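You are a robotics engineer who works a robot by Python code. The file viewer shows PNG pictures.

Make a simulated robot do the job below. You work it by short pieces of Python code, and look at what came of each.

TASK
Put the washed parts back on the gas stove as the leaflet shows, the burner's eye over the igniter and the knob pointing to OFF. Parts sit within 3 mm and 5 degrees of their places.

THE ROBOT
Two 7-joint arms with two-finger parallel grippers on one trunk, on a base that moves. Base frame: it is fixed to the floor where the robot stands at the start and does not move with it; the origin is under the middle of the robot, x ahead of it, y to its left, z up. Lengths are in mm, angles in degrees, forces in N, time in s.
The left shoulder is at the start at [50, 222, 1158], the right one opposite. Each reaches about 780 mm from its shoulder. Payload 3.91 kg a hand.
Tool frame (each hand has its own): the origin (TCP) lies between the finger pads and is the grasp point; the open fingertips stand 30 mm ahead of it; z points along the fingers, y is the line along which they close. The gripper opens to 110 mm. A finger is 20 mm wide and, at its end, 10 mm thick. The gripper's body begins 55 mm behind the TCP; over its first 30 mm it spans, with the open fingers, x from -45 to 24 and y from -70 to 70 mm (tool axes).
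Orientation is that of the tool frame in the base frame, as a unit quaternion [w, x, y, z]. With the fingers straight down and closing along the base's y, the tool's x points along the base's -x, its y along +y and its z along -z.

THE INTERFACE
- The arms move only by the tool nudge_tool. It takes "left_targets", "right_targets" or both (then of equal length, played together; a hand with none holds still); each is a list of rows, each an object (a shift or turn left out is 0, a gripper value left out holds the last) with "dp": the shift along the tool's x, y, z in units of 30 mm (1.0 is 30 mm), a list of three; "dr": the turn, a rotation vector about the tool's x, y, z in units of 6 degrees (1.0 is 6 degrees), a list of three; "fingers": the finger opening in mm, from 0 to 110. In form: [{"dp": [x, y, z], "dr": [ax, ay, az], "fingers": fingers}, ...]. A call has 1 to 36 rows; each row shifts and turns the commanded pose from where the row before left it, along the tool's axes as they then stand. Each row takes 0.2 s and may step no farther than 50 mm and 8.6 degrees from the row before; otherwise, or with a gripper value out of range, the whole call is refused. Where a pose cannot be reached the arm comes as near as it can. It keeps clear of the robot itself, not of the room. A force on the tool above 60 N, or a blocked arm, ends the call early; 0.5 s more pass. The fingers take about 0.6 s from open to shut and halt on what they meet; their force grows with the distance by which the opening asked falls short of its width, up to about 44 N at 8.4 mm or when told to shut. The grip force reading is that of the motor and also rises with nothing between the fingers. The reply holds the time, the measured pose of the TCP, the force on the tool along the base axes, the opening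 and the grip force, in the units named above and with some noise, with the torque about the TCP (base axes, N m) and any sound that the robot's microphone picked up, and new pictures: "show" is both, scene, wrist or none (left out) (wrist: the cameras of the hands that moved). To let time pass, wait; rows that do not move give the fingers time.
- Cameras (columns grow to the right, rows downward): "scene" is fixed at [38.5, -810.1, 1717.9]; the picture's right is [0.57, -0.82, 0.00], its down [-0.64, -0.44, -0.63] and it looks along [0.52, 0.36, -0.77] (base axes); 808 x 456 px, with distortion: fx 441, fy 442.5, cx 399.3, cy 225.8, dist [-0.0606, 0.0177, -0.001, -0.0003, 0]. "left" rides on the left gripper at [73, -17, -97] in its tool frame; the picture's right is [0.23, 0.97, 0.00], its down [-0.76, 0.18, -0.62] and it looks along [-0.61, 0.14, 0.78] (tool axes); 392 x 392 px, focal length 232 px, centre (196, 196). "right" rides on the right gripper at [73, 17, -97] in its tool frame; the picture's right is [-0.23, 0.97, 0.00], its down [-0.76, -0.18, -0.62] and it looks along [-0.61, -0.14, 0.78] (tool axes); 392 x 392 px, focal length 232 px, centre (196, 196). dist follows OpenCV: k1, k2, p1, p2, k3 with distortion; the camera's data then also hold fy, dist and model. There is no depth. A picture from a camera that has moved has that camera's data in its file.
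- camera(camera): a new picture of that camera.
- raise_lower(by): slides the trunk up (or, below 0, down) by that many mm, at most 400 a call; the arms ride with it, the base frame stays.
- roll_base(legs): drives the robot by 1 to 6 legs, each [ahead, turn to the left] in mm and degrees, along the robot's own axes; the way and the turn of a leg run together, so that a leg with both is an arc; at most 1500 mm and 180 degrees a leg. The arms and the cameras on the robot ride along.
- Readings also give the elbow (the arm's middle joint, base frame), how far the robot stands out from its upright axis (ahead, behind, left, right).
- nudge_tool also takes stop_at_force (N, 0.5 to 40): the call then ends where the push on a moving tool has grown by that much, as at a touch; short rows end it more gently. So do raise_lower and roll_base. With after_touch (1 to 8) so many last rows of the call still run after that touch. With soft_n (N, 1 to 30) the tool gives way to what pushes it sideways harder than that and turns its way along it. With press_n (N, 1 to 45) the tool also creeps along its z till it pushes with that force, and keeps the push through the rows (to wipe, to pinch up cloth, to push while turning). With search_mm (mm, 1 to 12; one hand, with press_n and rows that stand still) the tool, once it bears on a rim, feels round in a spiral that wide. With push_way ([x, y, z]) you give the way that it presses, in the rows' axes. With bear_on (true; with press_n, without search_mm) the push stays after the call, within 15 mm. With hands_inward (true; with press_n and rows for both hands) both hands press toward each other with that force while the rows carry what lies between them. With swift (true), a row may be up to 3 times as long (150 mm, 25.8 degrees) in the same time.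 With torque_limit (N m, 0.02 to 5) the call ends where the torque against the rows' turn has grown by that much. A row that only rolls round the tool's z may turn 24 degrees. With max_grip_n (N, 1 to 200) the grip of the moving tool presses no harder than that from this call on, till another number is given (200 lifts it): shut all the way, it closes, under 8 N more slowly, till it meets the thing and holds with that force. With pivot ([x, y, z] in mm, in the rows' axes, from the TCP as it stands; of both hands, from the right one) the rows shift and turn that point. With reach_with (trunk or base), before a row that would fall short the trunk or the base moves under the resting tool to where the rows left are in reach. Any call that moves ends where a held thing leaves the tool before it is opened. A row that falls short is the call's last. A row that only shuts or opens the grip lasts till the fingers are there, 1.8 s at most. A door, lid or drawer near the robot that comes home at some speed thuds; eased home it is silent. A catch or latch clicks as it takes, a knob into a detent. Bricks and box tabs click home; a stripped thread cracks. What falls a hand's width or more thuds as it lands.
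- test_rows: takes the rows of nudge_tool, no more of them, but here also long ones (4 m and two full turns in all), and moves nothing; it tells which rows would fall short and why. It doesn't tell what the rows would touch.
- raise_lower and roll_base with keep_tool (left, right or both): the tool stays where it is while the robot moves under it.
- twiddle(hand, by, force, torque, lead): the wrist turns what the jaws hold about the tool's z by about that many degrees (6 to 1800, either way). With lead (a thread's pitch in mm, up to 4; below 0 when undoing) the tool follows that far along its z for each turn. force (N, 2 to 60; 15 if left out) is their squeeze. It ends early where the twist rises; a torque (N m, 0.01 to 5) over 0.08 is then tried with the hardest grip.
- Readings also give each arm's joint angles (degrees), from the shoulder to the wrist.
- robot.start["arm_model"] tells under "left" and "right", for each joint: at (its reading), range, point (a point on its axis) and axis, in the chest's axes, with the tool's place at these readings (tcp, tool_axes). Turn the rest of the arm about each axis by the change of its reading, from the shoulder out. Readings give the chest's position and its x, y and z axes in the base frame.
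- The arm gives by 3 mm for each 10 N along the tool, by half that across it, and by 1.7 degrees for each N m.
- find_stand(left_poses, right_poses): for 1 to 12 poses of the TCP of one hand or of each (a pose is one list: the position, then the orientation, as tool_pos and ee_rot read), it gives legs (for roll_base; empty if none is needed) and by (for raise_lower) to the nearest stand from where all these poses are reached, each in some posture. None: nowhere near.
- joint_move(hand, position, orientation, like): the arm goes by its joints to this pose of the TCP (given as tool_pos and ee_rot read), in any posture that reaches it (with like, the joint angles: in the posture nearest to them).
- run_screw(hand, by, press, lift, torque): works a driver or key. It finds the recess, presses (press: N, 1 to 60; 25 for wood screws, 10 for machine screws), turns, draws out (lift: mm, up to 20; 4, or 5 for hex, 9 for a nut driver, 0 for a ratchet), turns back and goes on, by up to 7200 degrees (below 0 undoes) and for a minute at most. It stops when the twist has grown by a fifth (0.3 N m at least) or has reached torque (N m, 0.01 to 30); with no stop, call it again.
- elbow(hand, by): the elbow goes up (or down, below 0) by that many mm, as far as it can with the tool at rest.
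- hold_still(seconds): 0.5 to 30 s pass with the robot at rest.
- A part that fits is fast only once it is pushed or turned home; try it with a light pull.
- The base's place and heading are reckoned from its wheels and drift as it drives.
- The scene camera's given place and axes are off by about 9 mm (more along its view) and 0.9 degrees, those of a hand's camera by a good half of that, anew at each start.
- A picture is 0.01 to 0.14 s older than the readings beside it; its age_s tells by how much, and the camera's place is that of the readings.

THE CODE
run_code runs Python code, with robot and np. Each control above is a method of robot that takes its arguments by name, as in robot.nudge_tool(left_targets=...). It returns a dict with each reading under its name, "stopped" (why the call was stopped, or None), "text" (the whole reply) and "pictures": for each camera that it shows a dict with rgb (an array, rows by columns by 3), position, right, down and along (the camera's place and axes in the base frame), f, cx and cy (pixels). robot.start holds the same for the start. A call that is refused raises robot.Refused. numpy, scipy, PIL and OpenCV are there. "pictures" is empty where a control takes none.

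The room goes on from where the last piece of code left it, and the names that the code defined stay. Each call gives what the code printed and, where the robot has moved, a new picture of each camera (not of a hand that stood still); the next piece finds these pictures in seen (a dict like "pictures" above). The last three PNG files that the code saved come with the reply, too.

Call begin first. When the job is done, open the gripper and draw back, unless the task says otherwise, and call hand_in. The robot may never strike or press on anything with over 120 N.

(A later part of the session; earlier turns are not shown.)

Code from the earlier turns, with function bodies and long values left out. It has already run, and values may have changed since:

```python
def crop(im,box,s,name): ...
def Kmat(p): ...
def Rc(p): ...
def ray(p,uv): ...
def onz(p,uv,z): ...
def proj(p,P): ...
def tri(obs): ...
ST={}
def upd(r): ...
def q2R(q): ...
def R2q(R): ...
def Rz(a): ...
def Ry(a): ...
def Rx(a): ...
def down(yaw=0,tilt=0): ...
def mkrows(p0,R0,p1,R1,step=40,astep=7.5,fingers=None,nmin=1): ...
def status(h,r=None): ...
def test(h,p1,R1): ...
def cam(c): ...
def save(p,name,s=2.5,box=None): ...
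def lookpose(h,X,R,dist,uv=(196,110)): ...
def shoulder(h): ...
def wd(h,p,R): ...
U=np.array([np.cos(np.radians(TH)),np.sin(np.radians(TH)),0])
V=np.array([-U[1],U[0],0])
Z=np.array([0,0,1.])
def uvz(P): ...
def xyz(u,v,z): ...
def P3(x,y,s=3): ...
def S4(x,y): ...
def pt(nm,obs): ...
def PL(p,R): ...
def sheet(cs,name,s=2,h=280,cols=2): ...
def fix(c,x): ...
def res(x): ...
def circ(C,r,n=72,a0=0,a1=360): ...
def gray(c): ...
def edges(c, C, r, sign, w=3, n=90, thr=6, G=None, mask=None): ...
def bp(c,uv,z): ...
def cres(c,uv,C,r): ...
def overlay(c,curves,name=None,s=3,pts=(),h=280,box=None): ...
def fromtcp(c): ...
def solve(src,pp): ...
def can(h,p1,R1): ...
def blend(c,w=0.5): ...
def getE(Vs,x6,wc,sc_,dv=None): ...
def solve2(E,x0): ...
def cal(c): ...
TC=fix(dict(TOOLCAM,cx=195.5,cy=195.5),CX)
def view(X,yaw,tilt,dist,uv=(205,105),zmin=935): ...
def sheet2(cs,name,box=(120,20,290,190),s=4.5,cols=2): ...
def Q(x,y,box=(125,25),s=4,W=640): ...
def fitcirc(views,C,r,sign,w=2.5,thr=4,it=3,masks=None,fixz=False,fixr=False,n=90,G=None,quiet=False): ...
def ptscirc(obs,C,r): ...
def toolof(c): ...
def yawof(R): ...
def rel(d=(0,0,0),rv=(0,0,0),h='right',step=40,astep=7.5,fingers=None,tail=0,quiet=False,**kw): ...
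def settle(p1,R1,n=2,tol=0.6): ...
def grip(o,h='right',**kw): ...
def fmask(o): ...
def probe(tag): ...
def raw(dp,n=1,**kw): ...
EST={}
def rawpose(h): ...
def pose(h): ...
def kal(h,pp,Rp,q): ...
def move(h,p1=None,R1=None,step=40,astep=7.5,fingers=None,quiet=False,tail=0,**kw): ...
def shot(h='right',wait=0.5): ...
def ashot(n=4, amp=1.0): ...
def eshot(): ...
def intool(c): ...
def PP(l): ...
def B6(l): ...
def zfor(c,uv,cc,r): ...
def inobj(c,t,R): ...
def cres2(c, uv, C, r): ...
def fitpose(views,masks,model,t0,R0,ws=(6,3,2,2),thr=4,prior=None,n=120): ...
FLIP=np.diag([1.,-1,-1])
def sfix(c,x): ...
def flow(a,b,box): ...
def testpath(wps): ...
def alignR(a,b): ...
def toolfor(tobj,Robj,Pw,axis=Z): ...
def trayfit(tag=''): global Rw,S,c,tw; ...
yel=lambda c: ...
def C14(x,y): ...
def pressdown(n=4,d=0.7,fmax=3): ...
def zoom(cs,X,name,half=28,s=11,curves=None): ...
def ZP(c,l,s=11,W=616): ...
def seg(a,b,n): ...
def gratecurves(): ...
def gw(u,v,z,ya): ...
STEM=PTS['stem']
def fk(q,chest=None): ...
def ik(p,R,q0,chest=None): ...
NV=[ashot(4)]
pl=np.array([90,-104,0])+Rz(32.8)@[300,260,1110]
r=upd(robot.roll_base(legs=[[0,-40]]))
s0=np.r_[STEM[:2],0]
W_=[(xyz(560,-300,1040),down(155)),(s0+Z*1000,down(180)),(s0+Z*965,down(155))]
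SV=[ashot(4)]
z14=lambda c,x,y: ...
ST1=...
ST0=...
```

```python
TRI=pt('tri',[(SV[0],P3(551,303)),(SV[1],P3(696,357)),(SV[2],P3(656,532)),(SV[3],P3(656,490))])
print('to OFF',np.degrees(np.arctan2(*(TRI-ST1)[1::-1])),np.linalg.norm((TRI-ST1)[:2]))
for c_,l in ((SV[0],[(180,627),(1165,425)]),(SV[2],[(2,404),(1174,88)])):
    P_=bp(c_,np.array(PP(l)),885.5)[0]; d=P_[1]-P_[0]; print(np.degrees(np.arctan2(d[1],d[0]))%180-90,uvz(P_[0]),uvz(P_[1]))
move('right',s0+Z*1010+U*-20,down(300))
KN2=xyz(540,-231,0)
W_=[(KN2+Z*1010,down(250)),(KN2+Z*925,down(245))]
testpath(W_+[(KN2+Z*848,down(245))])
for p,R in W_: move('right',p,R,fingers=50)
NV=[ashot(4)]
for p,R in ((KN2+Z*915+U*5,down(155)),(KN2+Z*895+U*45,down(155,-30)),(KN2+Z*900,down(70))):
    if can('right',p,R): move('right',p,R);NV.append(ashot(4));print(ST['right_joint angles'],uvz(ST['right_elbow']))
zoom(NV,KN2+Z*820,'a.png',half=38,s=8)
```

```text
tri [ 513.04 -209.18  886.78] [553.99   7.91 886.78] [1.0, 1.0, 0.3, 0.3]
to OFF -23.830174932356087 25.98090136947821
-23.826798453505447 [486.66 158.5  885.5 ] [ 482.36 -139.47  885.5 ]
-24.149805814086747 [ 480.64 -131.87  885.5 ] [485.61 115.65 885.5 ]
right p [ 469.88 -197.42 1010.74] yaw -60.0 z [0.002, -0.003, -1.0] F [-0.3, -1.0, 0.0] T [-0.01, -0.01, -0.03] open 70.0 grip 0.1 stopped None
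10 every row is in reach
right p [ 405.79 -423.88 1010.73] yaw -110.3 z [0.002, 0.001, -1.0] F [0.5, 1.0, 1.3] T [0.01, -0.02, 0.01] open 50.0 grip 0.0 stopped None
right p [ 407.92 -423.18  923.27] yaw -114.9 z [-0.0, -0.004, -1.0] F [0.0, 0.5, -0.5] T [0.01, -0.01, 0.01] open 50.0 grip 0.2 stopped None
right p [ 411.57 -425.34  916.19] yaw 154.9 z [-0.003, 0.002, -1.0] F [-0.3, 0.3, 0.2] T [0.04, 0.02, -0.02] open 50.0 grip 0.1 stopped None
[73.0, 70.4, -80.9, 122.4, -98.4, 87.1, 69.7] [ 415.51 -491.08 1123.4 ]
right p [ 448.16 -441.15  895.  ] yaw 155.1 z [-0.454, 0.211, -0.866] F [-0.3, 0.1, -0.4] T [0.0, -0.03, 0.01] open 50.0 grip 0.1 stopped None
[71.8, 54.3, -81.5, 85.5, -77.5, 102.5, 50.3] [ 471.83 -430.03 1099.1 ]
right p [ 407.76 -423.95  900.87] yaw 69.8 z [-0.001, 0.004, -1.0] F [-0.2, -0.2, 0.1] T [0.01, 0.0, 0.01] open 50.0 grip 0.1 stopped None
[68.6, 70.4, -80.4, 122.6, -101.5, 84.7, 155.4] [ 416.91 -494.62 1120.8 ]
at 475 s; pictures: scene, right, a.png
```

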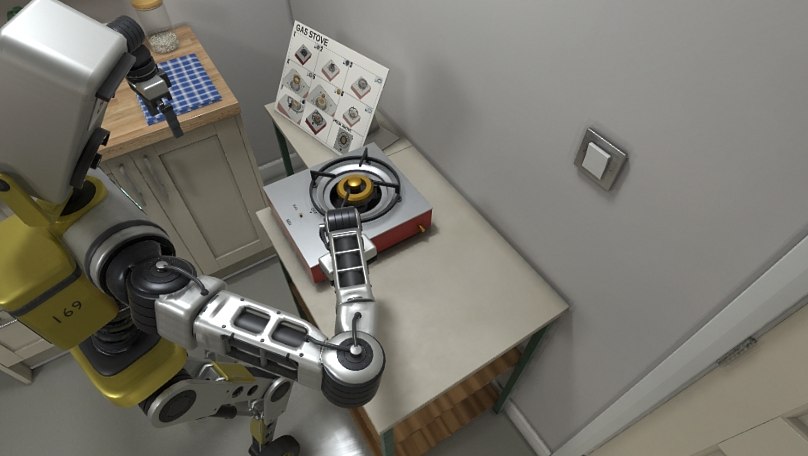

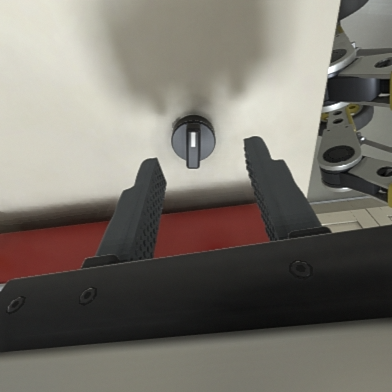

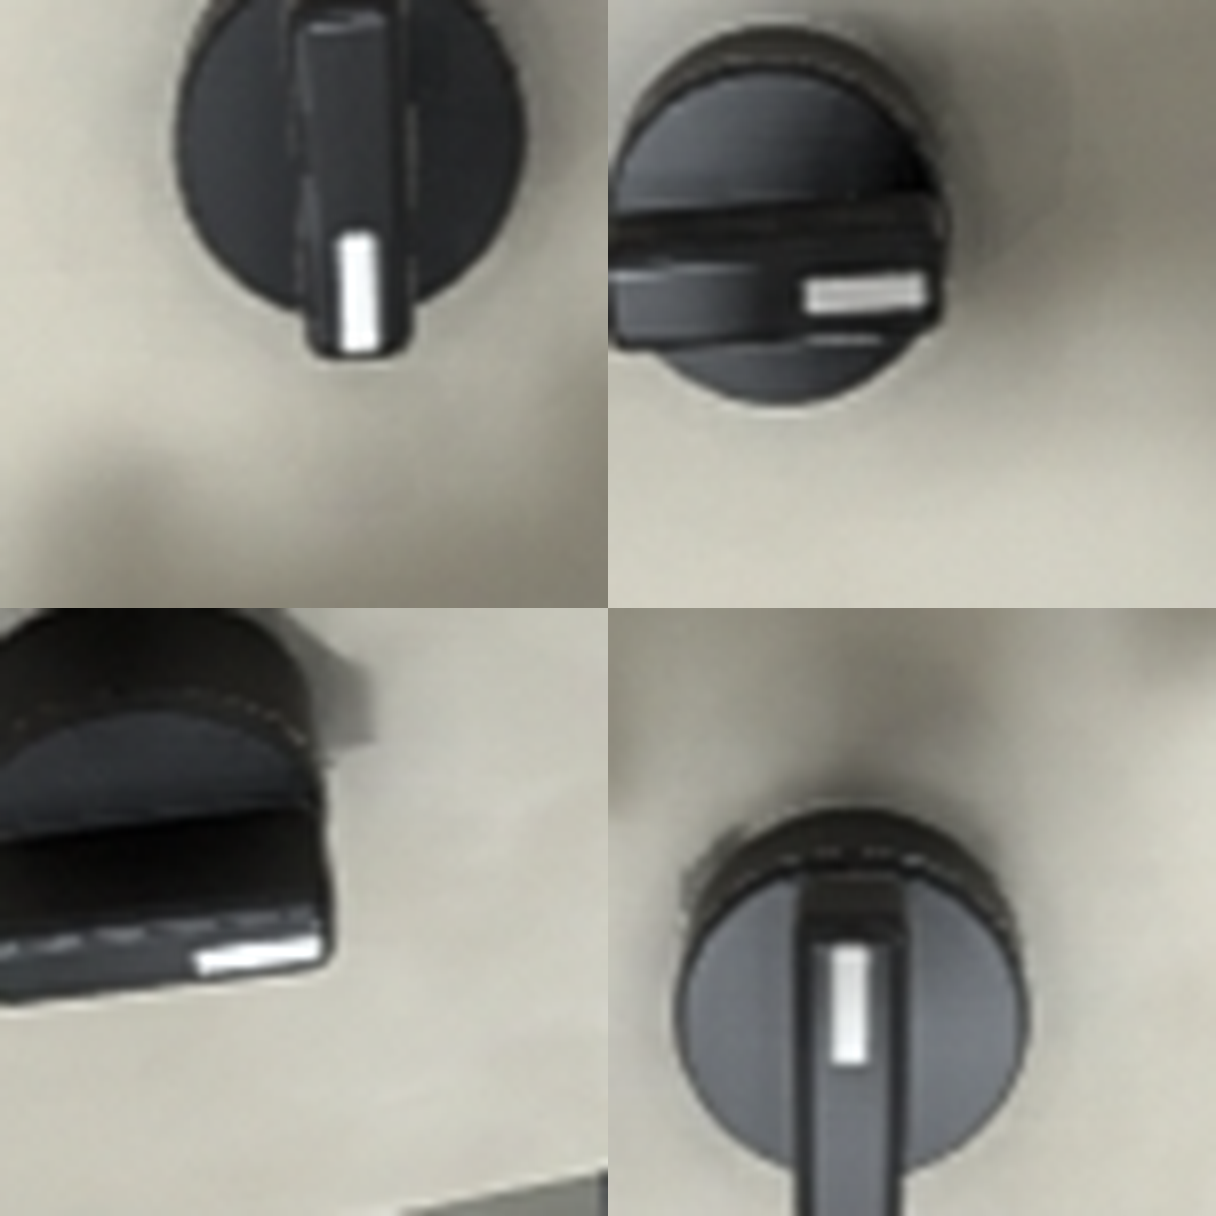

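```python
z8=lambda c,l:ZP(c,l,s=8,W=608)
mo=pt('mark outer',[(c_,z8(c_,[q])[0]) for c_,q in zip(NV,[(361,351),(924,289),(319,947),(850,946)])])
mi=pt('mark inner',[(c_,z8(c_,[q])[0]) for c_,q in zip(NV,[(357,234),(806,297),(198,963),(849,1064)])])
print('pointer',np.degrees(np.arctan2(*(mo-mi)[1::-1])))
kb=ptscirc([(NV[0],z8(NV[0],[(175,140),(526,130),(250,285),(460,280)])),(NV[1],z8(NV[1],[(780,406),(700,378),(880,370),(785,60)])),(NV[2],z8(NV[2],[(150,692)])),(NV[3],z8(NV[3],[(675,1020),(1030,1020),(750,1148),(950,1148),(850,852)]))],mi-Z*15,20)
print('base bottom',zfor(NV[1],z8(NV[1],[(785,28)]),kb[:2],kb[3]),zfor(NV[3],z8(NV[3],[(850,808)]),kb[:2],kb[3]))
print('centre->mark',np.degrees(np.arctan2(*((mo+mi)/2-kb[:3])[1::-1])),np.linalg.norm((mo-kb[:3])[:2]),np.linalg.norm((mi-kb[:3])[:2]))
P_=bp(NV[3],np.array(z8(NV[3],[(797,1200),(901,1200),(798,950),(908,950)])),mo[2]-1)[0];print(np.linalg.norm(P_[0]-P_[1]),np.linalg.norm(P_[2]-P_[3]),np.degrees(np.arctan2(*(P_[2]+P_[3]-P_[0]-P_[1])[1::-1])))
PA=np.degrees(np.arctan2(*(mo-mi)[1::-1]))
def knobcv(zt,zb): return [circ([0,0,0],kb[3],40),circ([0,0,zb],kb[3],40)]+[seg([-19,y,zt],[19,y,zt],20) for y in(-5,5)]+[seg([5.5,0,zt],[18,0,zt],5)]
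KCV=knobcv(mo[2]-kb[2],801.5-kb[2])
zoom([inobj(c_,kb[:3],Rz(PA)) for c_ in NV],[0,0,5],'a.png',half=38,s=8,curves=KCV)
```

```text
mark outer [ 410.98 -427.44  829.26] [ 545.33 -232.88  829.26] [1.0, 0.5, 1.0, 0.4]
mark inner [ 417.63 -417.69  829.45] [ 547.64 -221.3   829.45] [0.8, 0.5, 0.9, 0.4]
pointer -124.26989558039914
manual [ 548.28 -217.84  813.3 ] 18.465311450310264 0.7316335853529266
base bottom [803.1] [801.7]
centre->mark -124.01841773263946 15.331070271764991 3.523084361985517
10.667308333816573 10.288258560370188 -124.4208703289493
at 475 s; pictures: a.png
```

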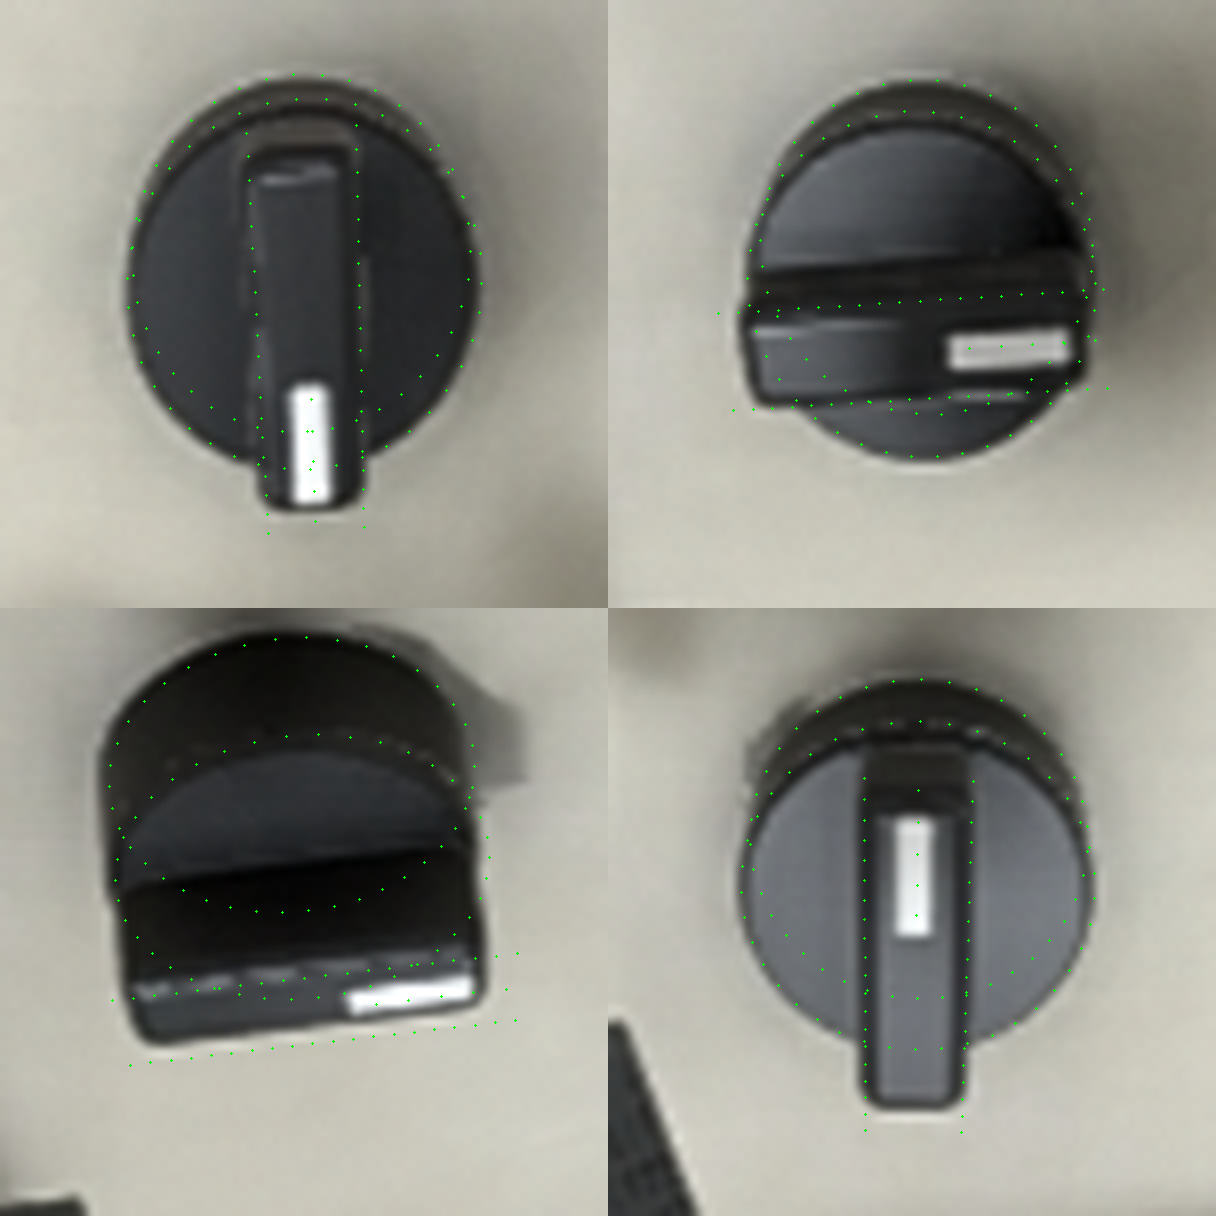

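```python
KNC=np.r_[kb[:2],0]; Rg=down(PA+360)
move('right',KNC+Z*930,down(150),fingers=30)
move('right',KNC+Z*915,Rg)
move('right',KNC+Z*880,Rg,step=10,stop_at_force=4)
c=ashot(6); m=fmask(30)
def white(c,X,rad=9,frac=0.6):
    q=proj(c,X)[0]; G=gray(c); yy,xx=np.mgrid[:392,:392]; M=((xx-q[0])/6)**2+((yy-q[1])/(rad+5))**2<1
    lo=np.percentile(G[M],25);hi=G[M].max(); w=np.clip((G-lo)/(hi-lo)-0.3,0,.4)*M
    return np.array([(w*xx).sum(),(w*yy).sum()])/w.sum()
k4,E4=fitcirc([c],kb[:3],kb[3],1,masks=m,fixz=True,fixr=True,thr=10,w=3)
mk=bp(c,white(c,(mo+mi)/2),829.35)[0][0]; print(uvz(mk),uvz((mo+mi)/2),uvz(c['tp']))
zoom([inobj(c,kb[:3],Rz(PA))],[0,0,5],'a.png',half=45,s=8,curves=KCV)
```

```text
right p [ 420.52 -415.63  930.84] yaw 150.0 z [-0.005, -0.0, -1.0] F [0.2, 0.7, 0.2] T [0.02, -0.02, 0.01] open 30.1 grip 0.0 stopped None
right p [ 419.43 -413.76  914.91] yaw -124.7 z [0.001, 0.005, -1.0] F [-0.5, 0.6, 0.8] T [0.02, -0.01, 0.03] open 30.1 grip 0.0 stopped None
right p [ 419.   -415.27  880.  ] yaw -124.3 z [0.001, -0.0, -1.0] F [0.1, -0.3, -0.1] T [0.02, 0.0, -0.03] open 30.1 grip 0.1 stopped None
circle [ 547.98 -217.57  813.3 ] r 18.47 n [65] med res 0.11
[ 546.18 -226.55  829.35] [ 546.48 -227.09  829.35] [ 547.44 -217.56  880.31]
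at 486 s; pictures: scene, right, a.png
```

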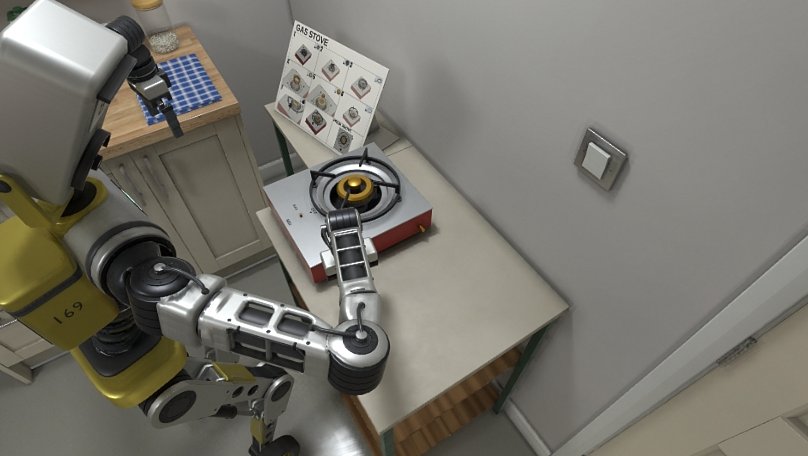

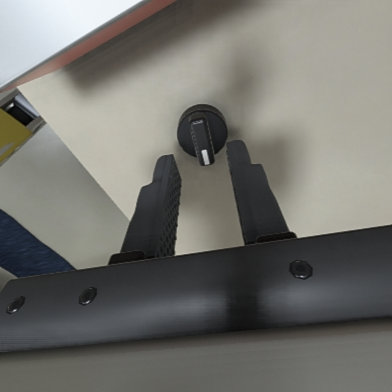

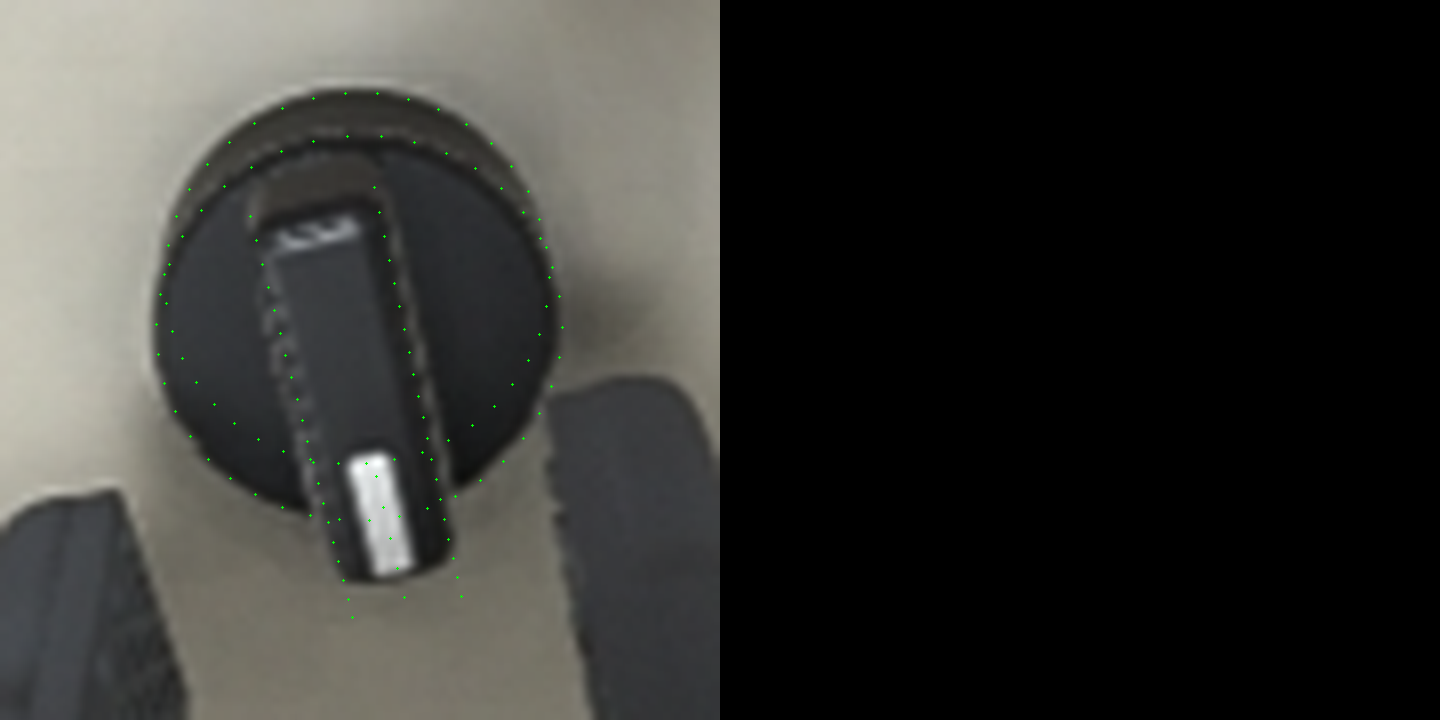

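```python
KNC=xyz(548.0,-217.4,0)
move('right',KNC+Z*872,Rg,fingers=24)
r=move('right',KNC+Z*847.3,Rg,step=5,stop_at_force=4)
cpre=ashot(2)
grip(14);grip(0)
cg=eshot()
rel(Z*30,step=6); rel(Z*110-V*10,step=25)
cl=eshot(); m=fmask(10)
tK=np.array([0,0,34.]);RK=FLIP@Rz(180)
zoom([inobj(intool(k_),tK,RK) for k_ in (cpre,cg,cl)],[0,0,5],'a.png',half=45,s=7,curves=KCV)
for k_ in (cpre,cg,cl):
    a,E_=fitcirc([intool(k_)],[0,0,45.3],kb[3],1,masks=fmask(24 if k_ is cpre else 10),fixz=True,fixr=True,thr=10,w=2.5,quiet=True);print(a,len(E_[0]),bp(TC,white(intool(k_),[-9.4,0,18]),18)[0][0])
```

```text
right p [ 419.46 -414.27  871.93] yaw -124.2 z [-0.0, -0.001, -1.0] F [-0.2, 0.2, 0.3] T [0.01, -0.01, 0.03] open 24.1 grip 0.0 stopped None
right p [ 419.57 -414.36  847.16] yaw -124.2 z [-0.0, -0.0, -1.0] F [-0.4, 0.4, -0.1] T [0.01, 0.0, 0.0] open 24.1 grip 0.1 stopped None
right p [ 418.73 -414.39  846.5 ] yaw -123.9 z [-0.003, -0.005, -1.0] F [0.5, -0.3, -0.8] T [0.0, 0.03, -0.01] open 14.1 grip 0.1 stopped None
right p [ 418.73 -414.39  846.5 ] yaw -123.9 z [-0.003, -0.005, -1.0] F [0.6, 1.3, 0.9] T [-0.02, -0.02, -0.02] open 10.7 grip 43.9 stopped None
right p [ 418.99 -414.22  876.77] yaw -123.9 z [-0.004, -0.005, -1.0] F [-0.4, -0.8, 0.1] T [0.0, -0.01, -0.03] open 10.7 grip 44.2 stopped None
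right p [ 415.99 -422.99  987.73] yaw -123.9 z [-0.003, -0.004, -1.0] F [1.3, 0.1, 0.2] T [0.0, 0.05, 0.0] open 10.7 grip 44.1 stopped None
[ 0.1   0.5  45.3  18.47] 36 [-12.14  -0.14  18.  ]
[-0.02 -0.4  45.3  18.47] 36 [-14.17  -0.47  18.  ]
[-0.04 -0.31 45.3  18.47] 36 [-17.79  -1.4   18.  ]
at 496 s; pictures: scene, right, a.png
```

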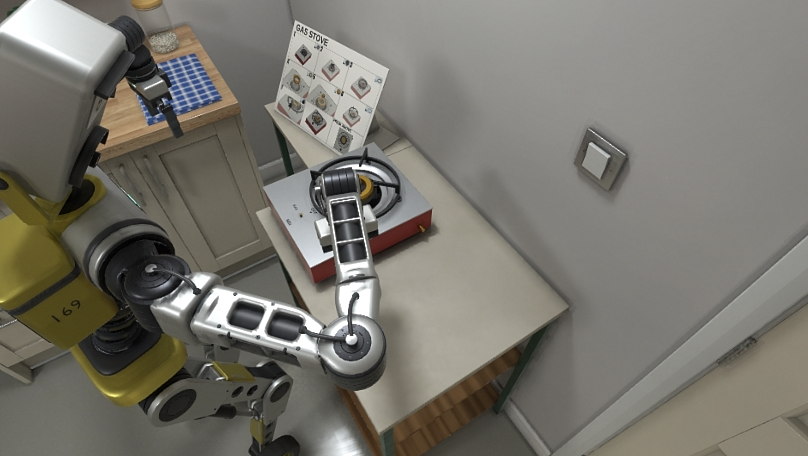

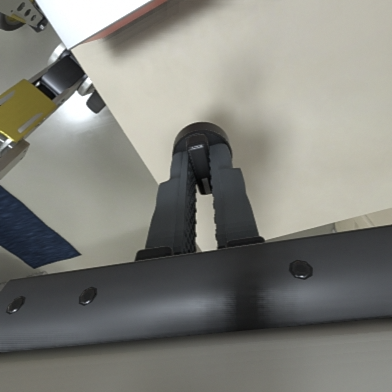

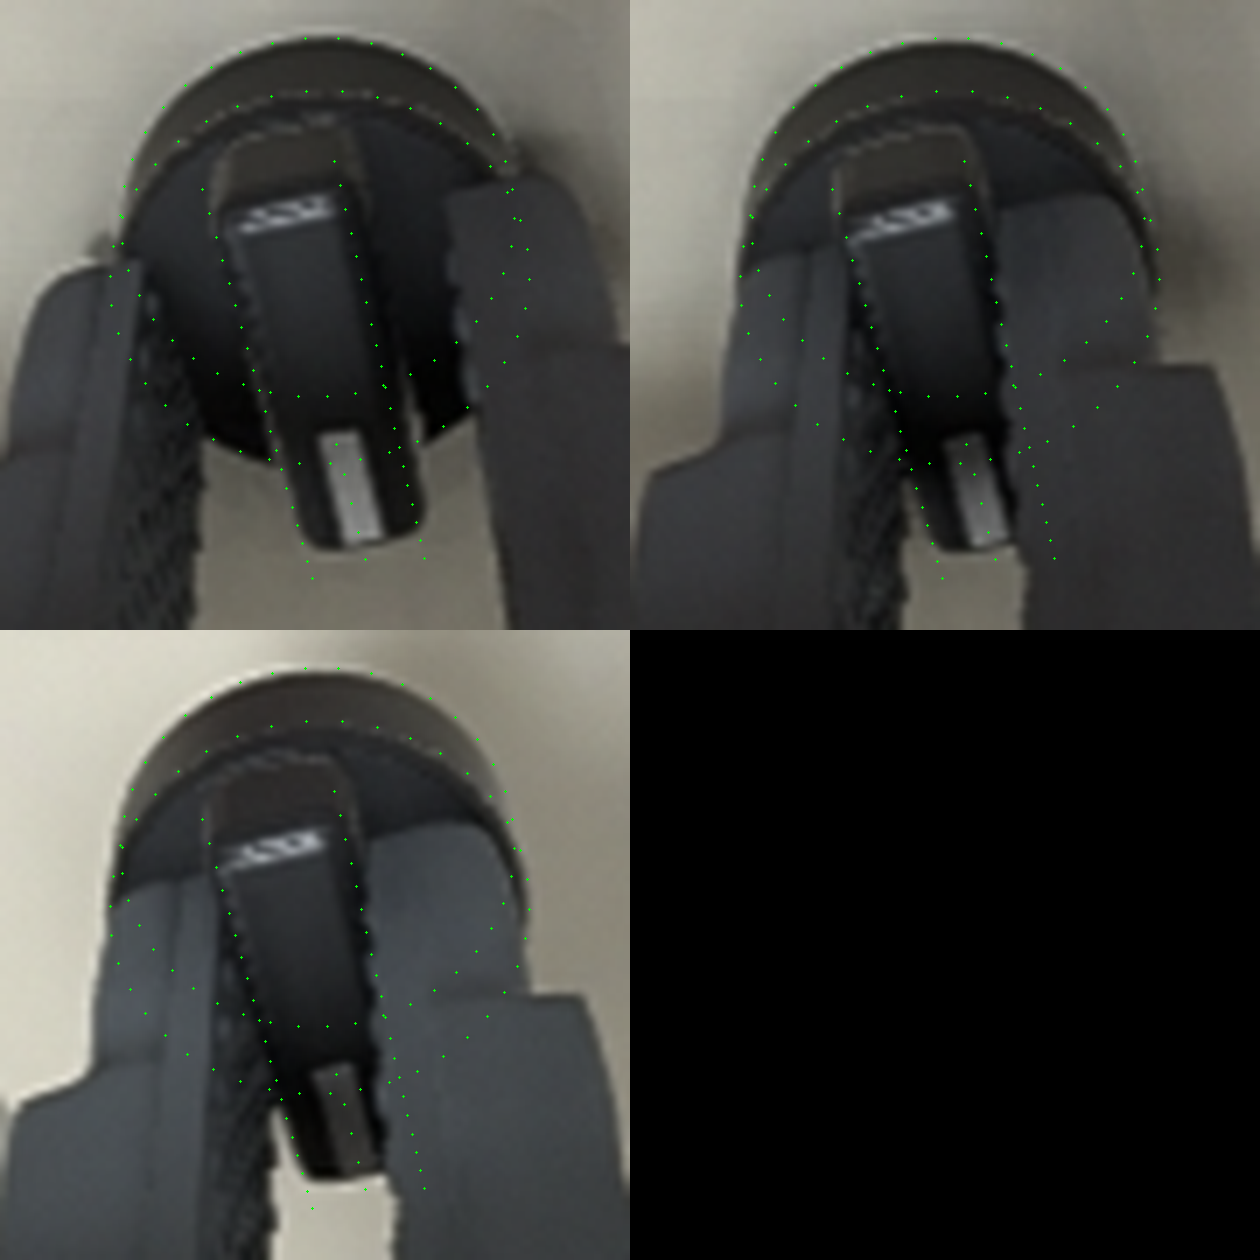

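```python
SA2=-23.95; Rk=down(SA2); off=np.array([-0.1,-0.35,0]); s1=np.r_[ST1[:2],0]
move('right',xyz(520,-110,1000),down(285),step=25,astep=6)
move('right',s1+Z*1000,Rk,step=25,astep=6)
WV=[]
for d in (U*24+Z*972,V*32+Z*956,-V*32+Z*956):
    if d@V<-20: move('right',s1+Z*960,Rk,step=12,quiet=True)
    move('right',s1+d,Rk,step=12,stop_at_force=3); WV.append(ashot(6))
zoom(WV,ST1-Z*4,'a.png',half=22,s=14,curves=[circ(ST1-Z*1,3,16),circ(ST0,3,16)])
```

```text
right p [ 434.6  -307.11 1000.42] yaw -75.1 z [0.003, 0.004, -1.0] F [-0.7, 0.5, -0.3] T [-0.01, 0.0, -0.02] open 10.7 grip 44.2 stopped None
right p [ 490.16 -199.04  999.05] yaw -24.0 z [0.002, -0.006, -1.0] F [0.2, -0.8, -0.5] T [0.03, 0.0, 0.02] open 10.7 grip 43.9 stopped None
right p [ 511.83 -207.84  971.46] yaw -23.9 z [0.0, 0.0, -1.0] F [-0.5, -0.4, 0.0] T [0.0, 0.0, 0.0] open 10.7 grip 44.0 stopped None
right p [ 501.89 -169.41  956.26] yaw -24.0 z [-0.0, -0.0, -1.0] F [-1.0, -0.6, -1.6] T [0.01, -0.02, -0.01] open 10.7 grip 43.9 stopped None
right p [ 476.7  -228.17  955.85] yaw -23.9 z [-0.001, 0.001, -1.0] F [0.0, -0.2, -1.5] T [0.03, 0.02, -0.02] open 10.7 grip 43.8 stopped None
at 516 s; pictures: scene, right, a.png
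```

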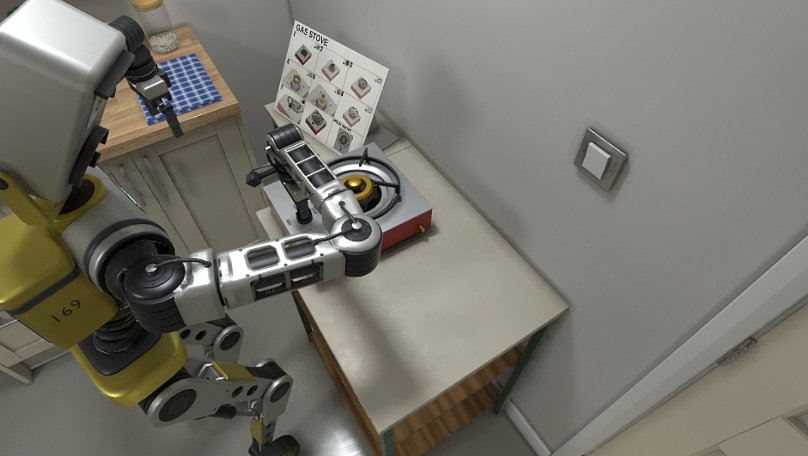

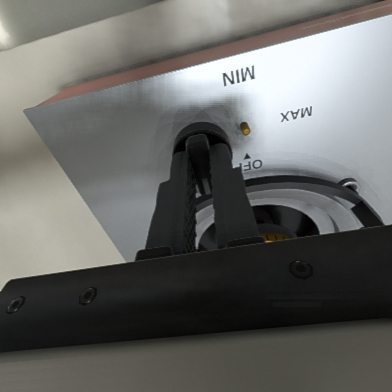

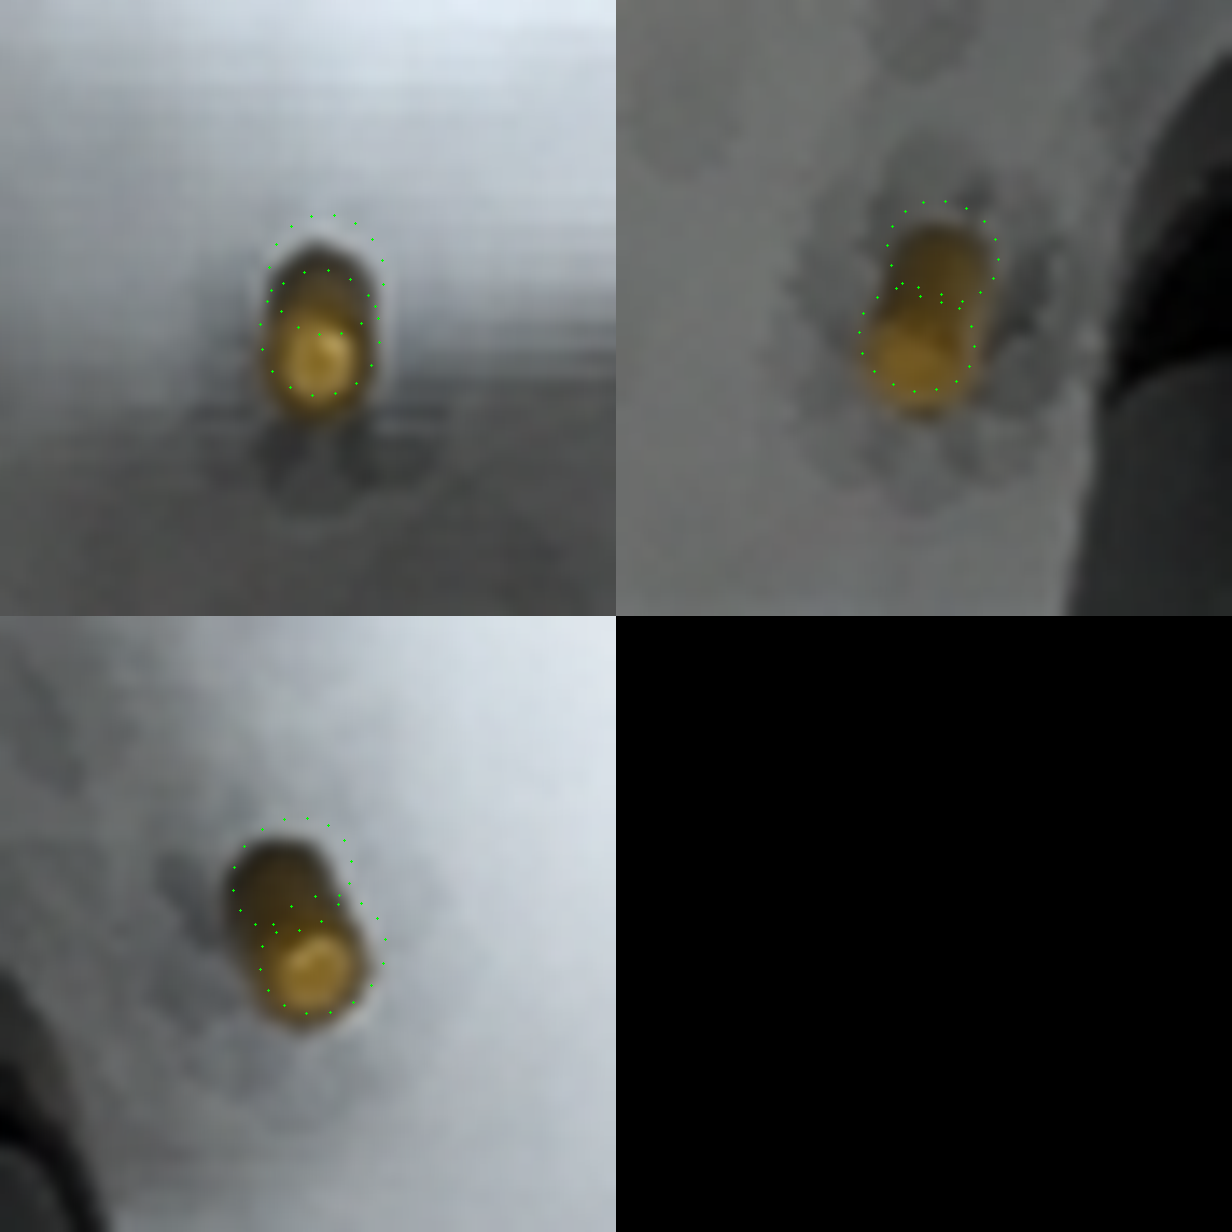

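```python
tops=[(319,362),(922,366),(312,972)]
ST2=pt('stem top',[(c_,z14(c_,*q)) for c_,q in zip(WV,tops)])
for c_,q in zip(WV,tops): print(uvz(bp(c_,np.array([z14(c_,*q)]),897.7)[0][0]),uvz(c_['tp']))
def dark(c,X,rad=5):
    q=proj(c,X)[0]; G=gray(c); yy,xx=np.mgrid[:392,:392]; M=(xx-q[0])**2+(yy-q[1])**2<rad*rad
    hi=np.percentile(G[M],60);lo=G[M].min(); w=np.clip((hi-G)/(hi-lo)-0.25,0,1)*M
    return np.array([(w*xx).sum(),(w*yy).sum()])/w.sum()
for c_ in (SV[0],SV[1],SV[2],WV[2]): print('tri',uvz(bp(c_,dark(c_,TRI,6),886)[0][0]))
```

```text
stem top [ 490.53 -199.73  895.81] [529.58   7.82 895.81] [0.0, 0.5, 0.5]
[529.07   8.   897.7 ] [551.86   9.88 971.97]
[529.08   8.34 897.7 ] [527.76  40.27 956.58]
[528.33   7.58 897.7 ] [528.56 -23.29 954.59]
tri [554.37   8.41 886.  ]
tri [553.13   6.68 886.  ]
tri [554.58   7.66 886.  ]
tri [554.68   7.19 886.  ]
at 516 s; pictures: none, as the robot has not moved
```

```python
s2=xyz(528.8,7.9,0); tgt=s2-Rk@off
move('right',tgt+Z*955,Rk,step=10)
move('right',tgt+Z*948,Rk,step=4,stop_at_force=3)
c=ashot(6); print(uvz(c['tp']+c['tR']@[-0.1,-0.35,45.3]))
d=s2-(c['tp']+c['tR']@[-0.1,-0.35,45.3]); d[2]=0
raw(d*0.7)
r=raw([0,0,-22],n=22,stop_at_force=3.5); EST.pop('right',None); status('right'); print(r['text'][-200:])
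r=upd(robot.hold_still(seconds=0.6)); print(r['right_tool_pos'],r['right_mean force'],r['right_ft_torque'])
c=cal(shot());save(c,'a.png',6,(120,50,300,230))
```

```text
right p [ 489.77 -198.94  955.09] yaw -23.9 z [0.0, -0.0, -1.0] F [-0.3, 0.0, -1.7] T [-0.01, -0.01, -0.02] open 10.7 grip 44.7 stopped None
right p [ 489.94 -198.99  948.13] yaw -23.9 z [0.0, -0.0, -1.0] F [1.0, 0.2, 0.0] T [-0.05, 0.03, 0.01] open 10.7 grip 44.3 stopped None
[529.02   8.37 903.52]
right p [ 490.  -199.3  931.9] yaw -23.9 z [0.01, -0.002, -1.0] F [-0.1, 0.7, -1.2] T [0.05, -0.1, -0.01] open 10.7 grip 44.0 stopped stopped in row 18 (right hand): the force on the tool changed by as much as was asked; the commanded pose now lies on the row's line, as far along as the tool got
001], [0.0, 0.0001, 1.0]]
heard: snap
stopped in row 18 (right hand): the force on the tool changed by as much as was asked; the commanded pose now lies on the row's line, as far along as the tool got
[490.0, -199.3, 931.9] [0.88, 1.61, -1.97] [-0.13, -0.47, 0.0]
at 526 s; pictures: scene, right, a.png
```

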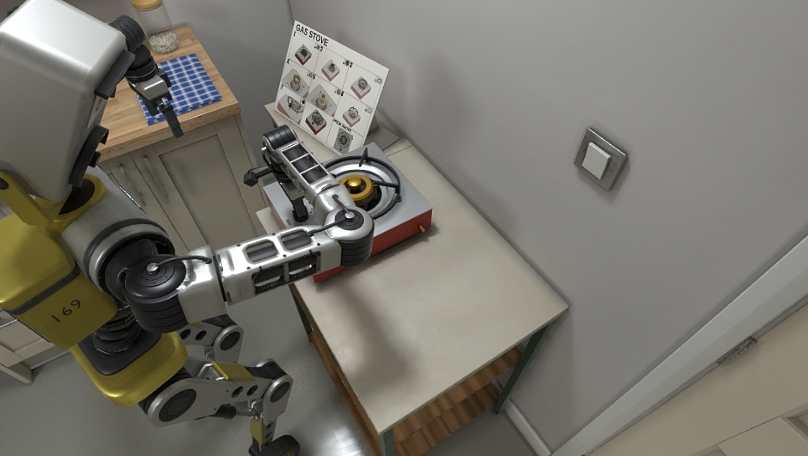

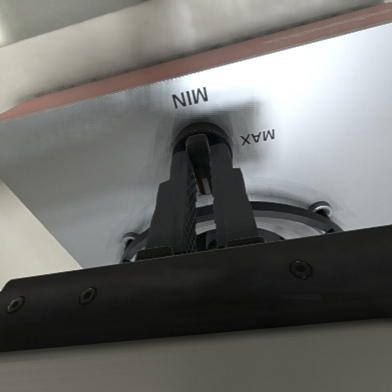

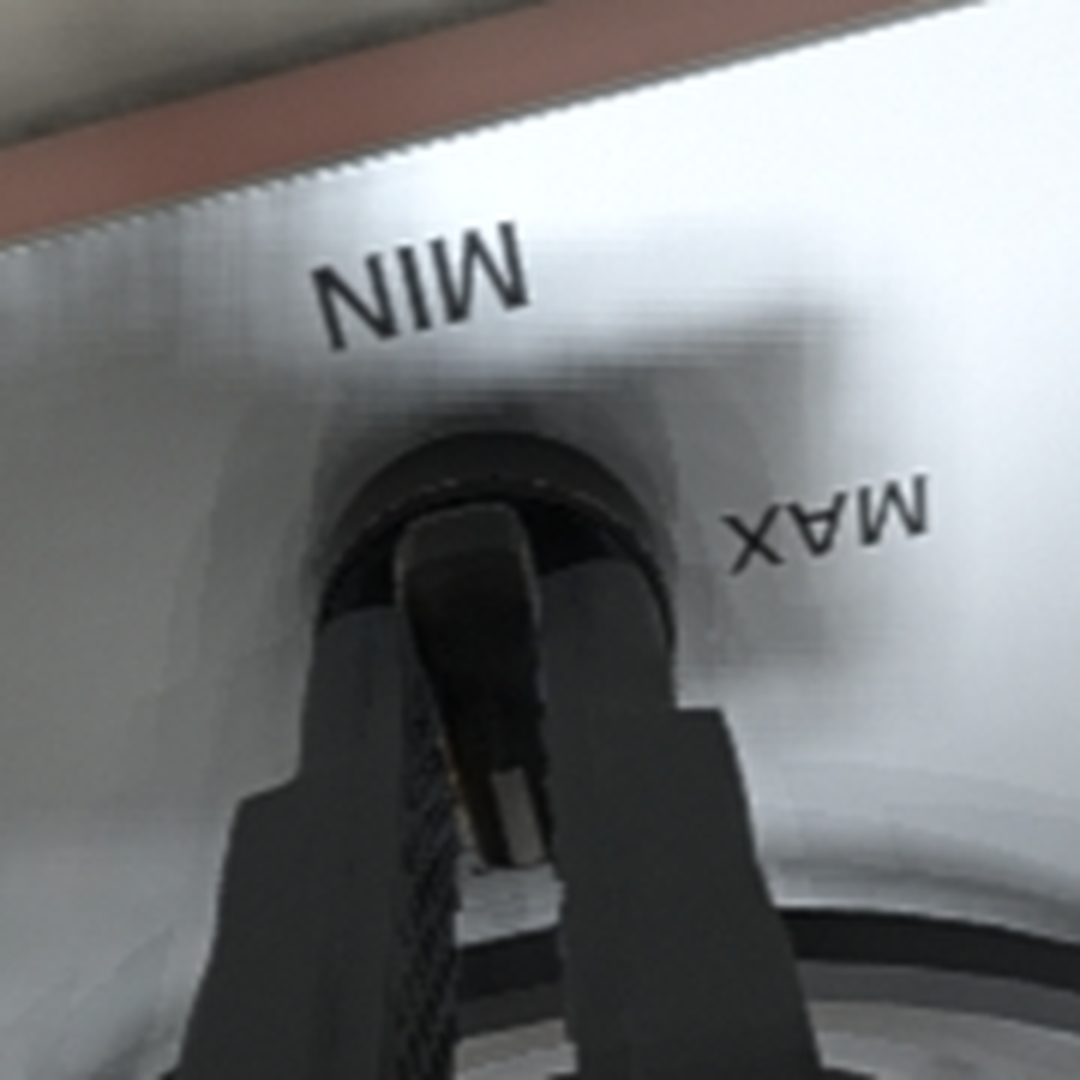

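```python
def rd():
    r=upd(robot.hold_still(seconds=0.6)); print(r['right_tool_pos'],r['right_mean force'],r['right_ft_torque'],[l for l in r['text'].split('\n') if 'heard' in l]); return r
for d in (-1,-1,1,1,0.6,-1.1):
    r=raw([0,0,d]); print(d,[l for l in r['text'].split('\n') if 'heard' in l],end=' '); rd()
```

```text
-1 [] [490.0, -199.3, 931.9] [0.81, 1.84, -0.68] [0.01, -0.2, 0.02] []
-1 [] [490.0, -199.3, 931.9] [1.53, 1.9, 2.25] [-0.16, -0.49, -0.05] []
1 [] [490.0, -199.3, 931.9] [1.69, 1.86, 2.48] [-0.16, -0.39, 0.03] []
1 [] [490.0, -199.3, 931.9] [2.1, 3.4, -1.84] [-0.05, -0.31, 0.02] []
0.6 [] [490.0, -199.3, 931.9] [1.87, 3.05, -1.65] [0.01, -0.26, 0.02] []
-1.1 [] [490.1, -199.3, 931.9] [1.98, 2.16, 0.49] [-0.09, -0.37, 0.01] []
at 532 s; pictures: scene
```

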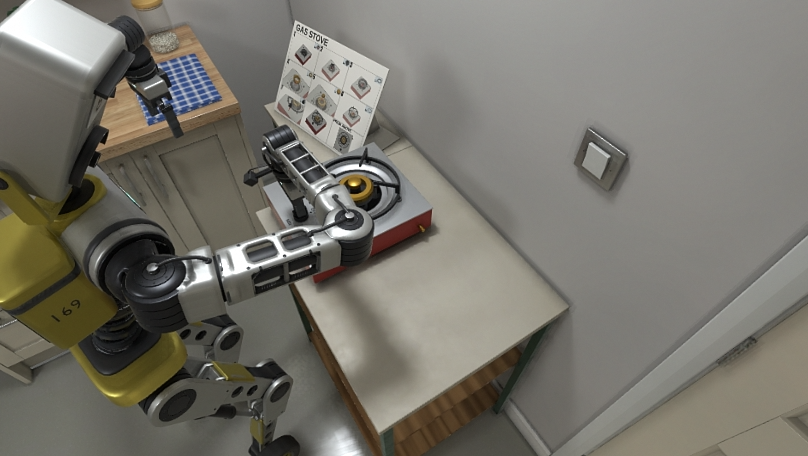

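```python
grip(26); EST.pop('right',None)
rel(Z*30,step=6)
move('right',s2+Z*985-U*5,Rk,fingers=110)
FV=[ashot(4)]
for p,R in ((s2+Z*975-U*40,down(SA2,-30)),(s2+Z*1000-V*10,down(245+SA2+23)),(s2+Z*1010,down(155))):
    if can('right',p,R): move('right',p,R);FV.append(ashot(4))
kz=886.2+11.3
zoom([inobj(c_,s2+Z*kz,Rz(SA2)) for c_ in FV],[5,0,0],'a.png',half=50,s=6,curves=KCV)
```

```text
right p [ 489.7 -199.9  932.1] yaw -23.9 z [0.009, -0.004, -1.0] F [0.5, 0.1, 0.0] T [0.0, 0.04, 0.01] open 25.8 grip 0.1 stopped None
right p [ 489.55 -199.68  963.66] yaw -23.8 z [0.009, -0.004, -1.0] F [0.0, 0.1, 0.1] T [0.0, 0.04, 0.01] open 25.8 grip 0.0 stopped None
right p [ 485.31 -197.62  985.22] yaw -24.0 z [-0.002, 0.001, -1.0] F [-0.9, -0.8, 0.5] T [0.0, 0.02, -0.01] open 109.6 grip 0.0 stopped None
right p [ 452.68 -184.32  973.72] yaw -23.9 z [0.46, -0.202, -0.865] F [-0.3, -0.1, 0.4] T [-0.03, -0.03, 0.01] open 109.6 grip 0.0 stopped None
right p [ 485.11 -208.59  998.05] yaw -116.1 z [-0.001, -0.002, -1.0] F [-0.4, 1.1, 0.0] T [-0.01, -0.01, 0.04] open 109.6 grip 0.0 stopped None
right p [ 489.13 -198.88 1010.17] yaw 155.0 z [-0.003, 0.002, -1.0] F [-0.2, 0.7, -0.9] T [0.01, 0.0, 0.03] open 109.6 grip 0.1 stopped None
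at 552 s; pictures: scene, right, a.png
```

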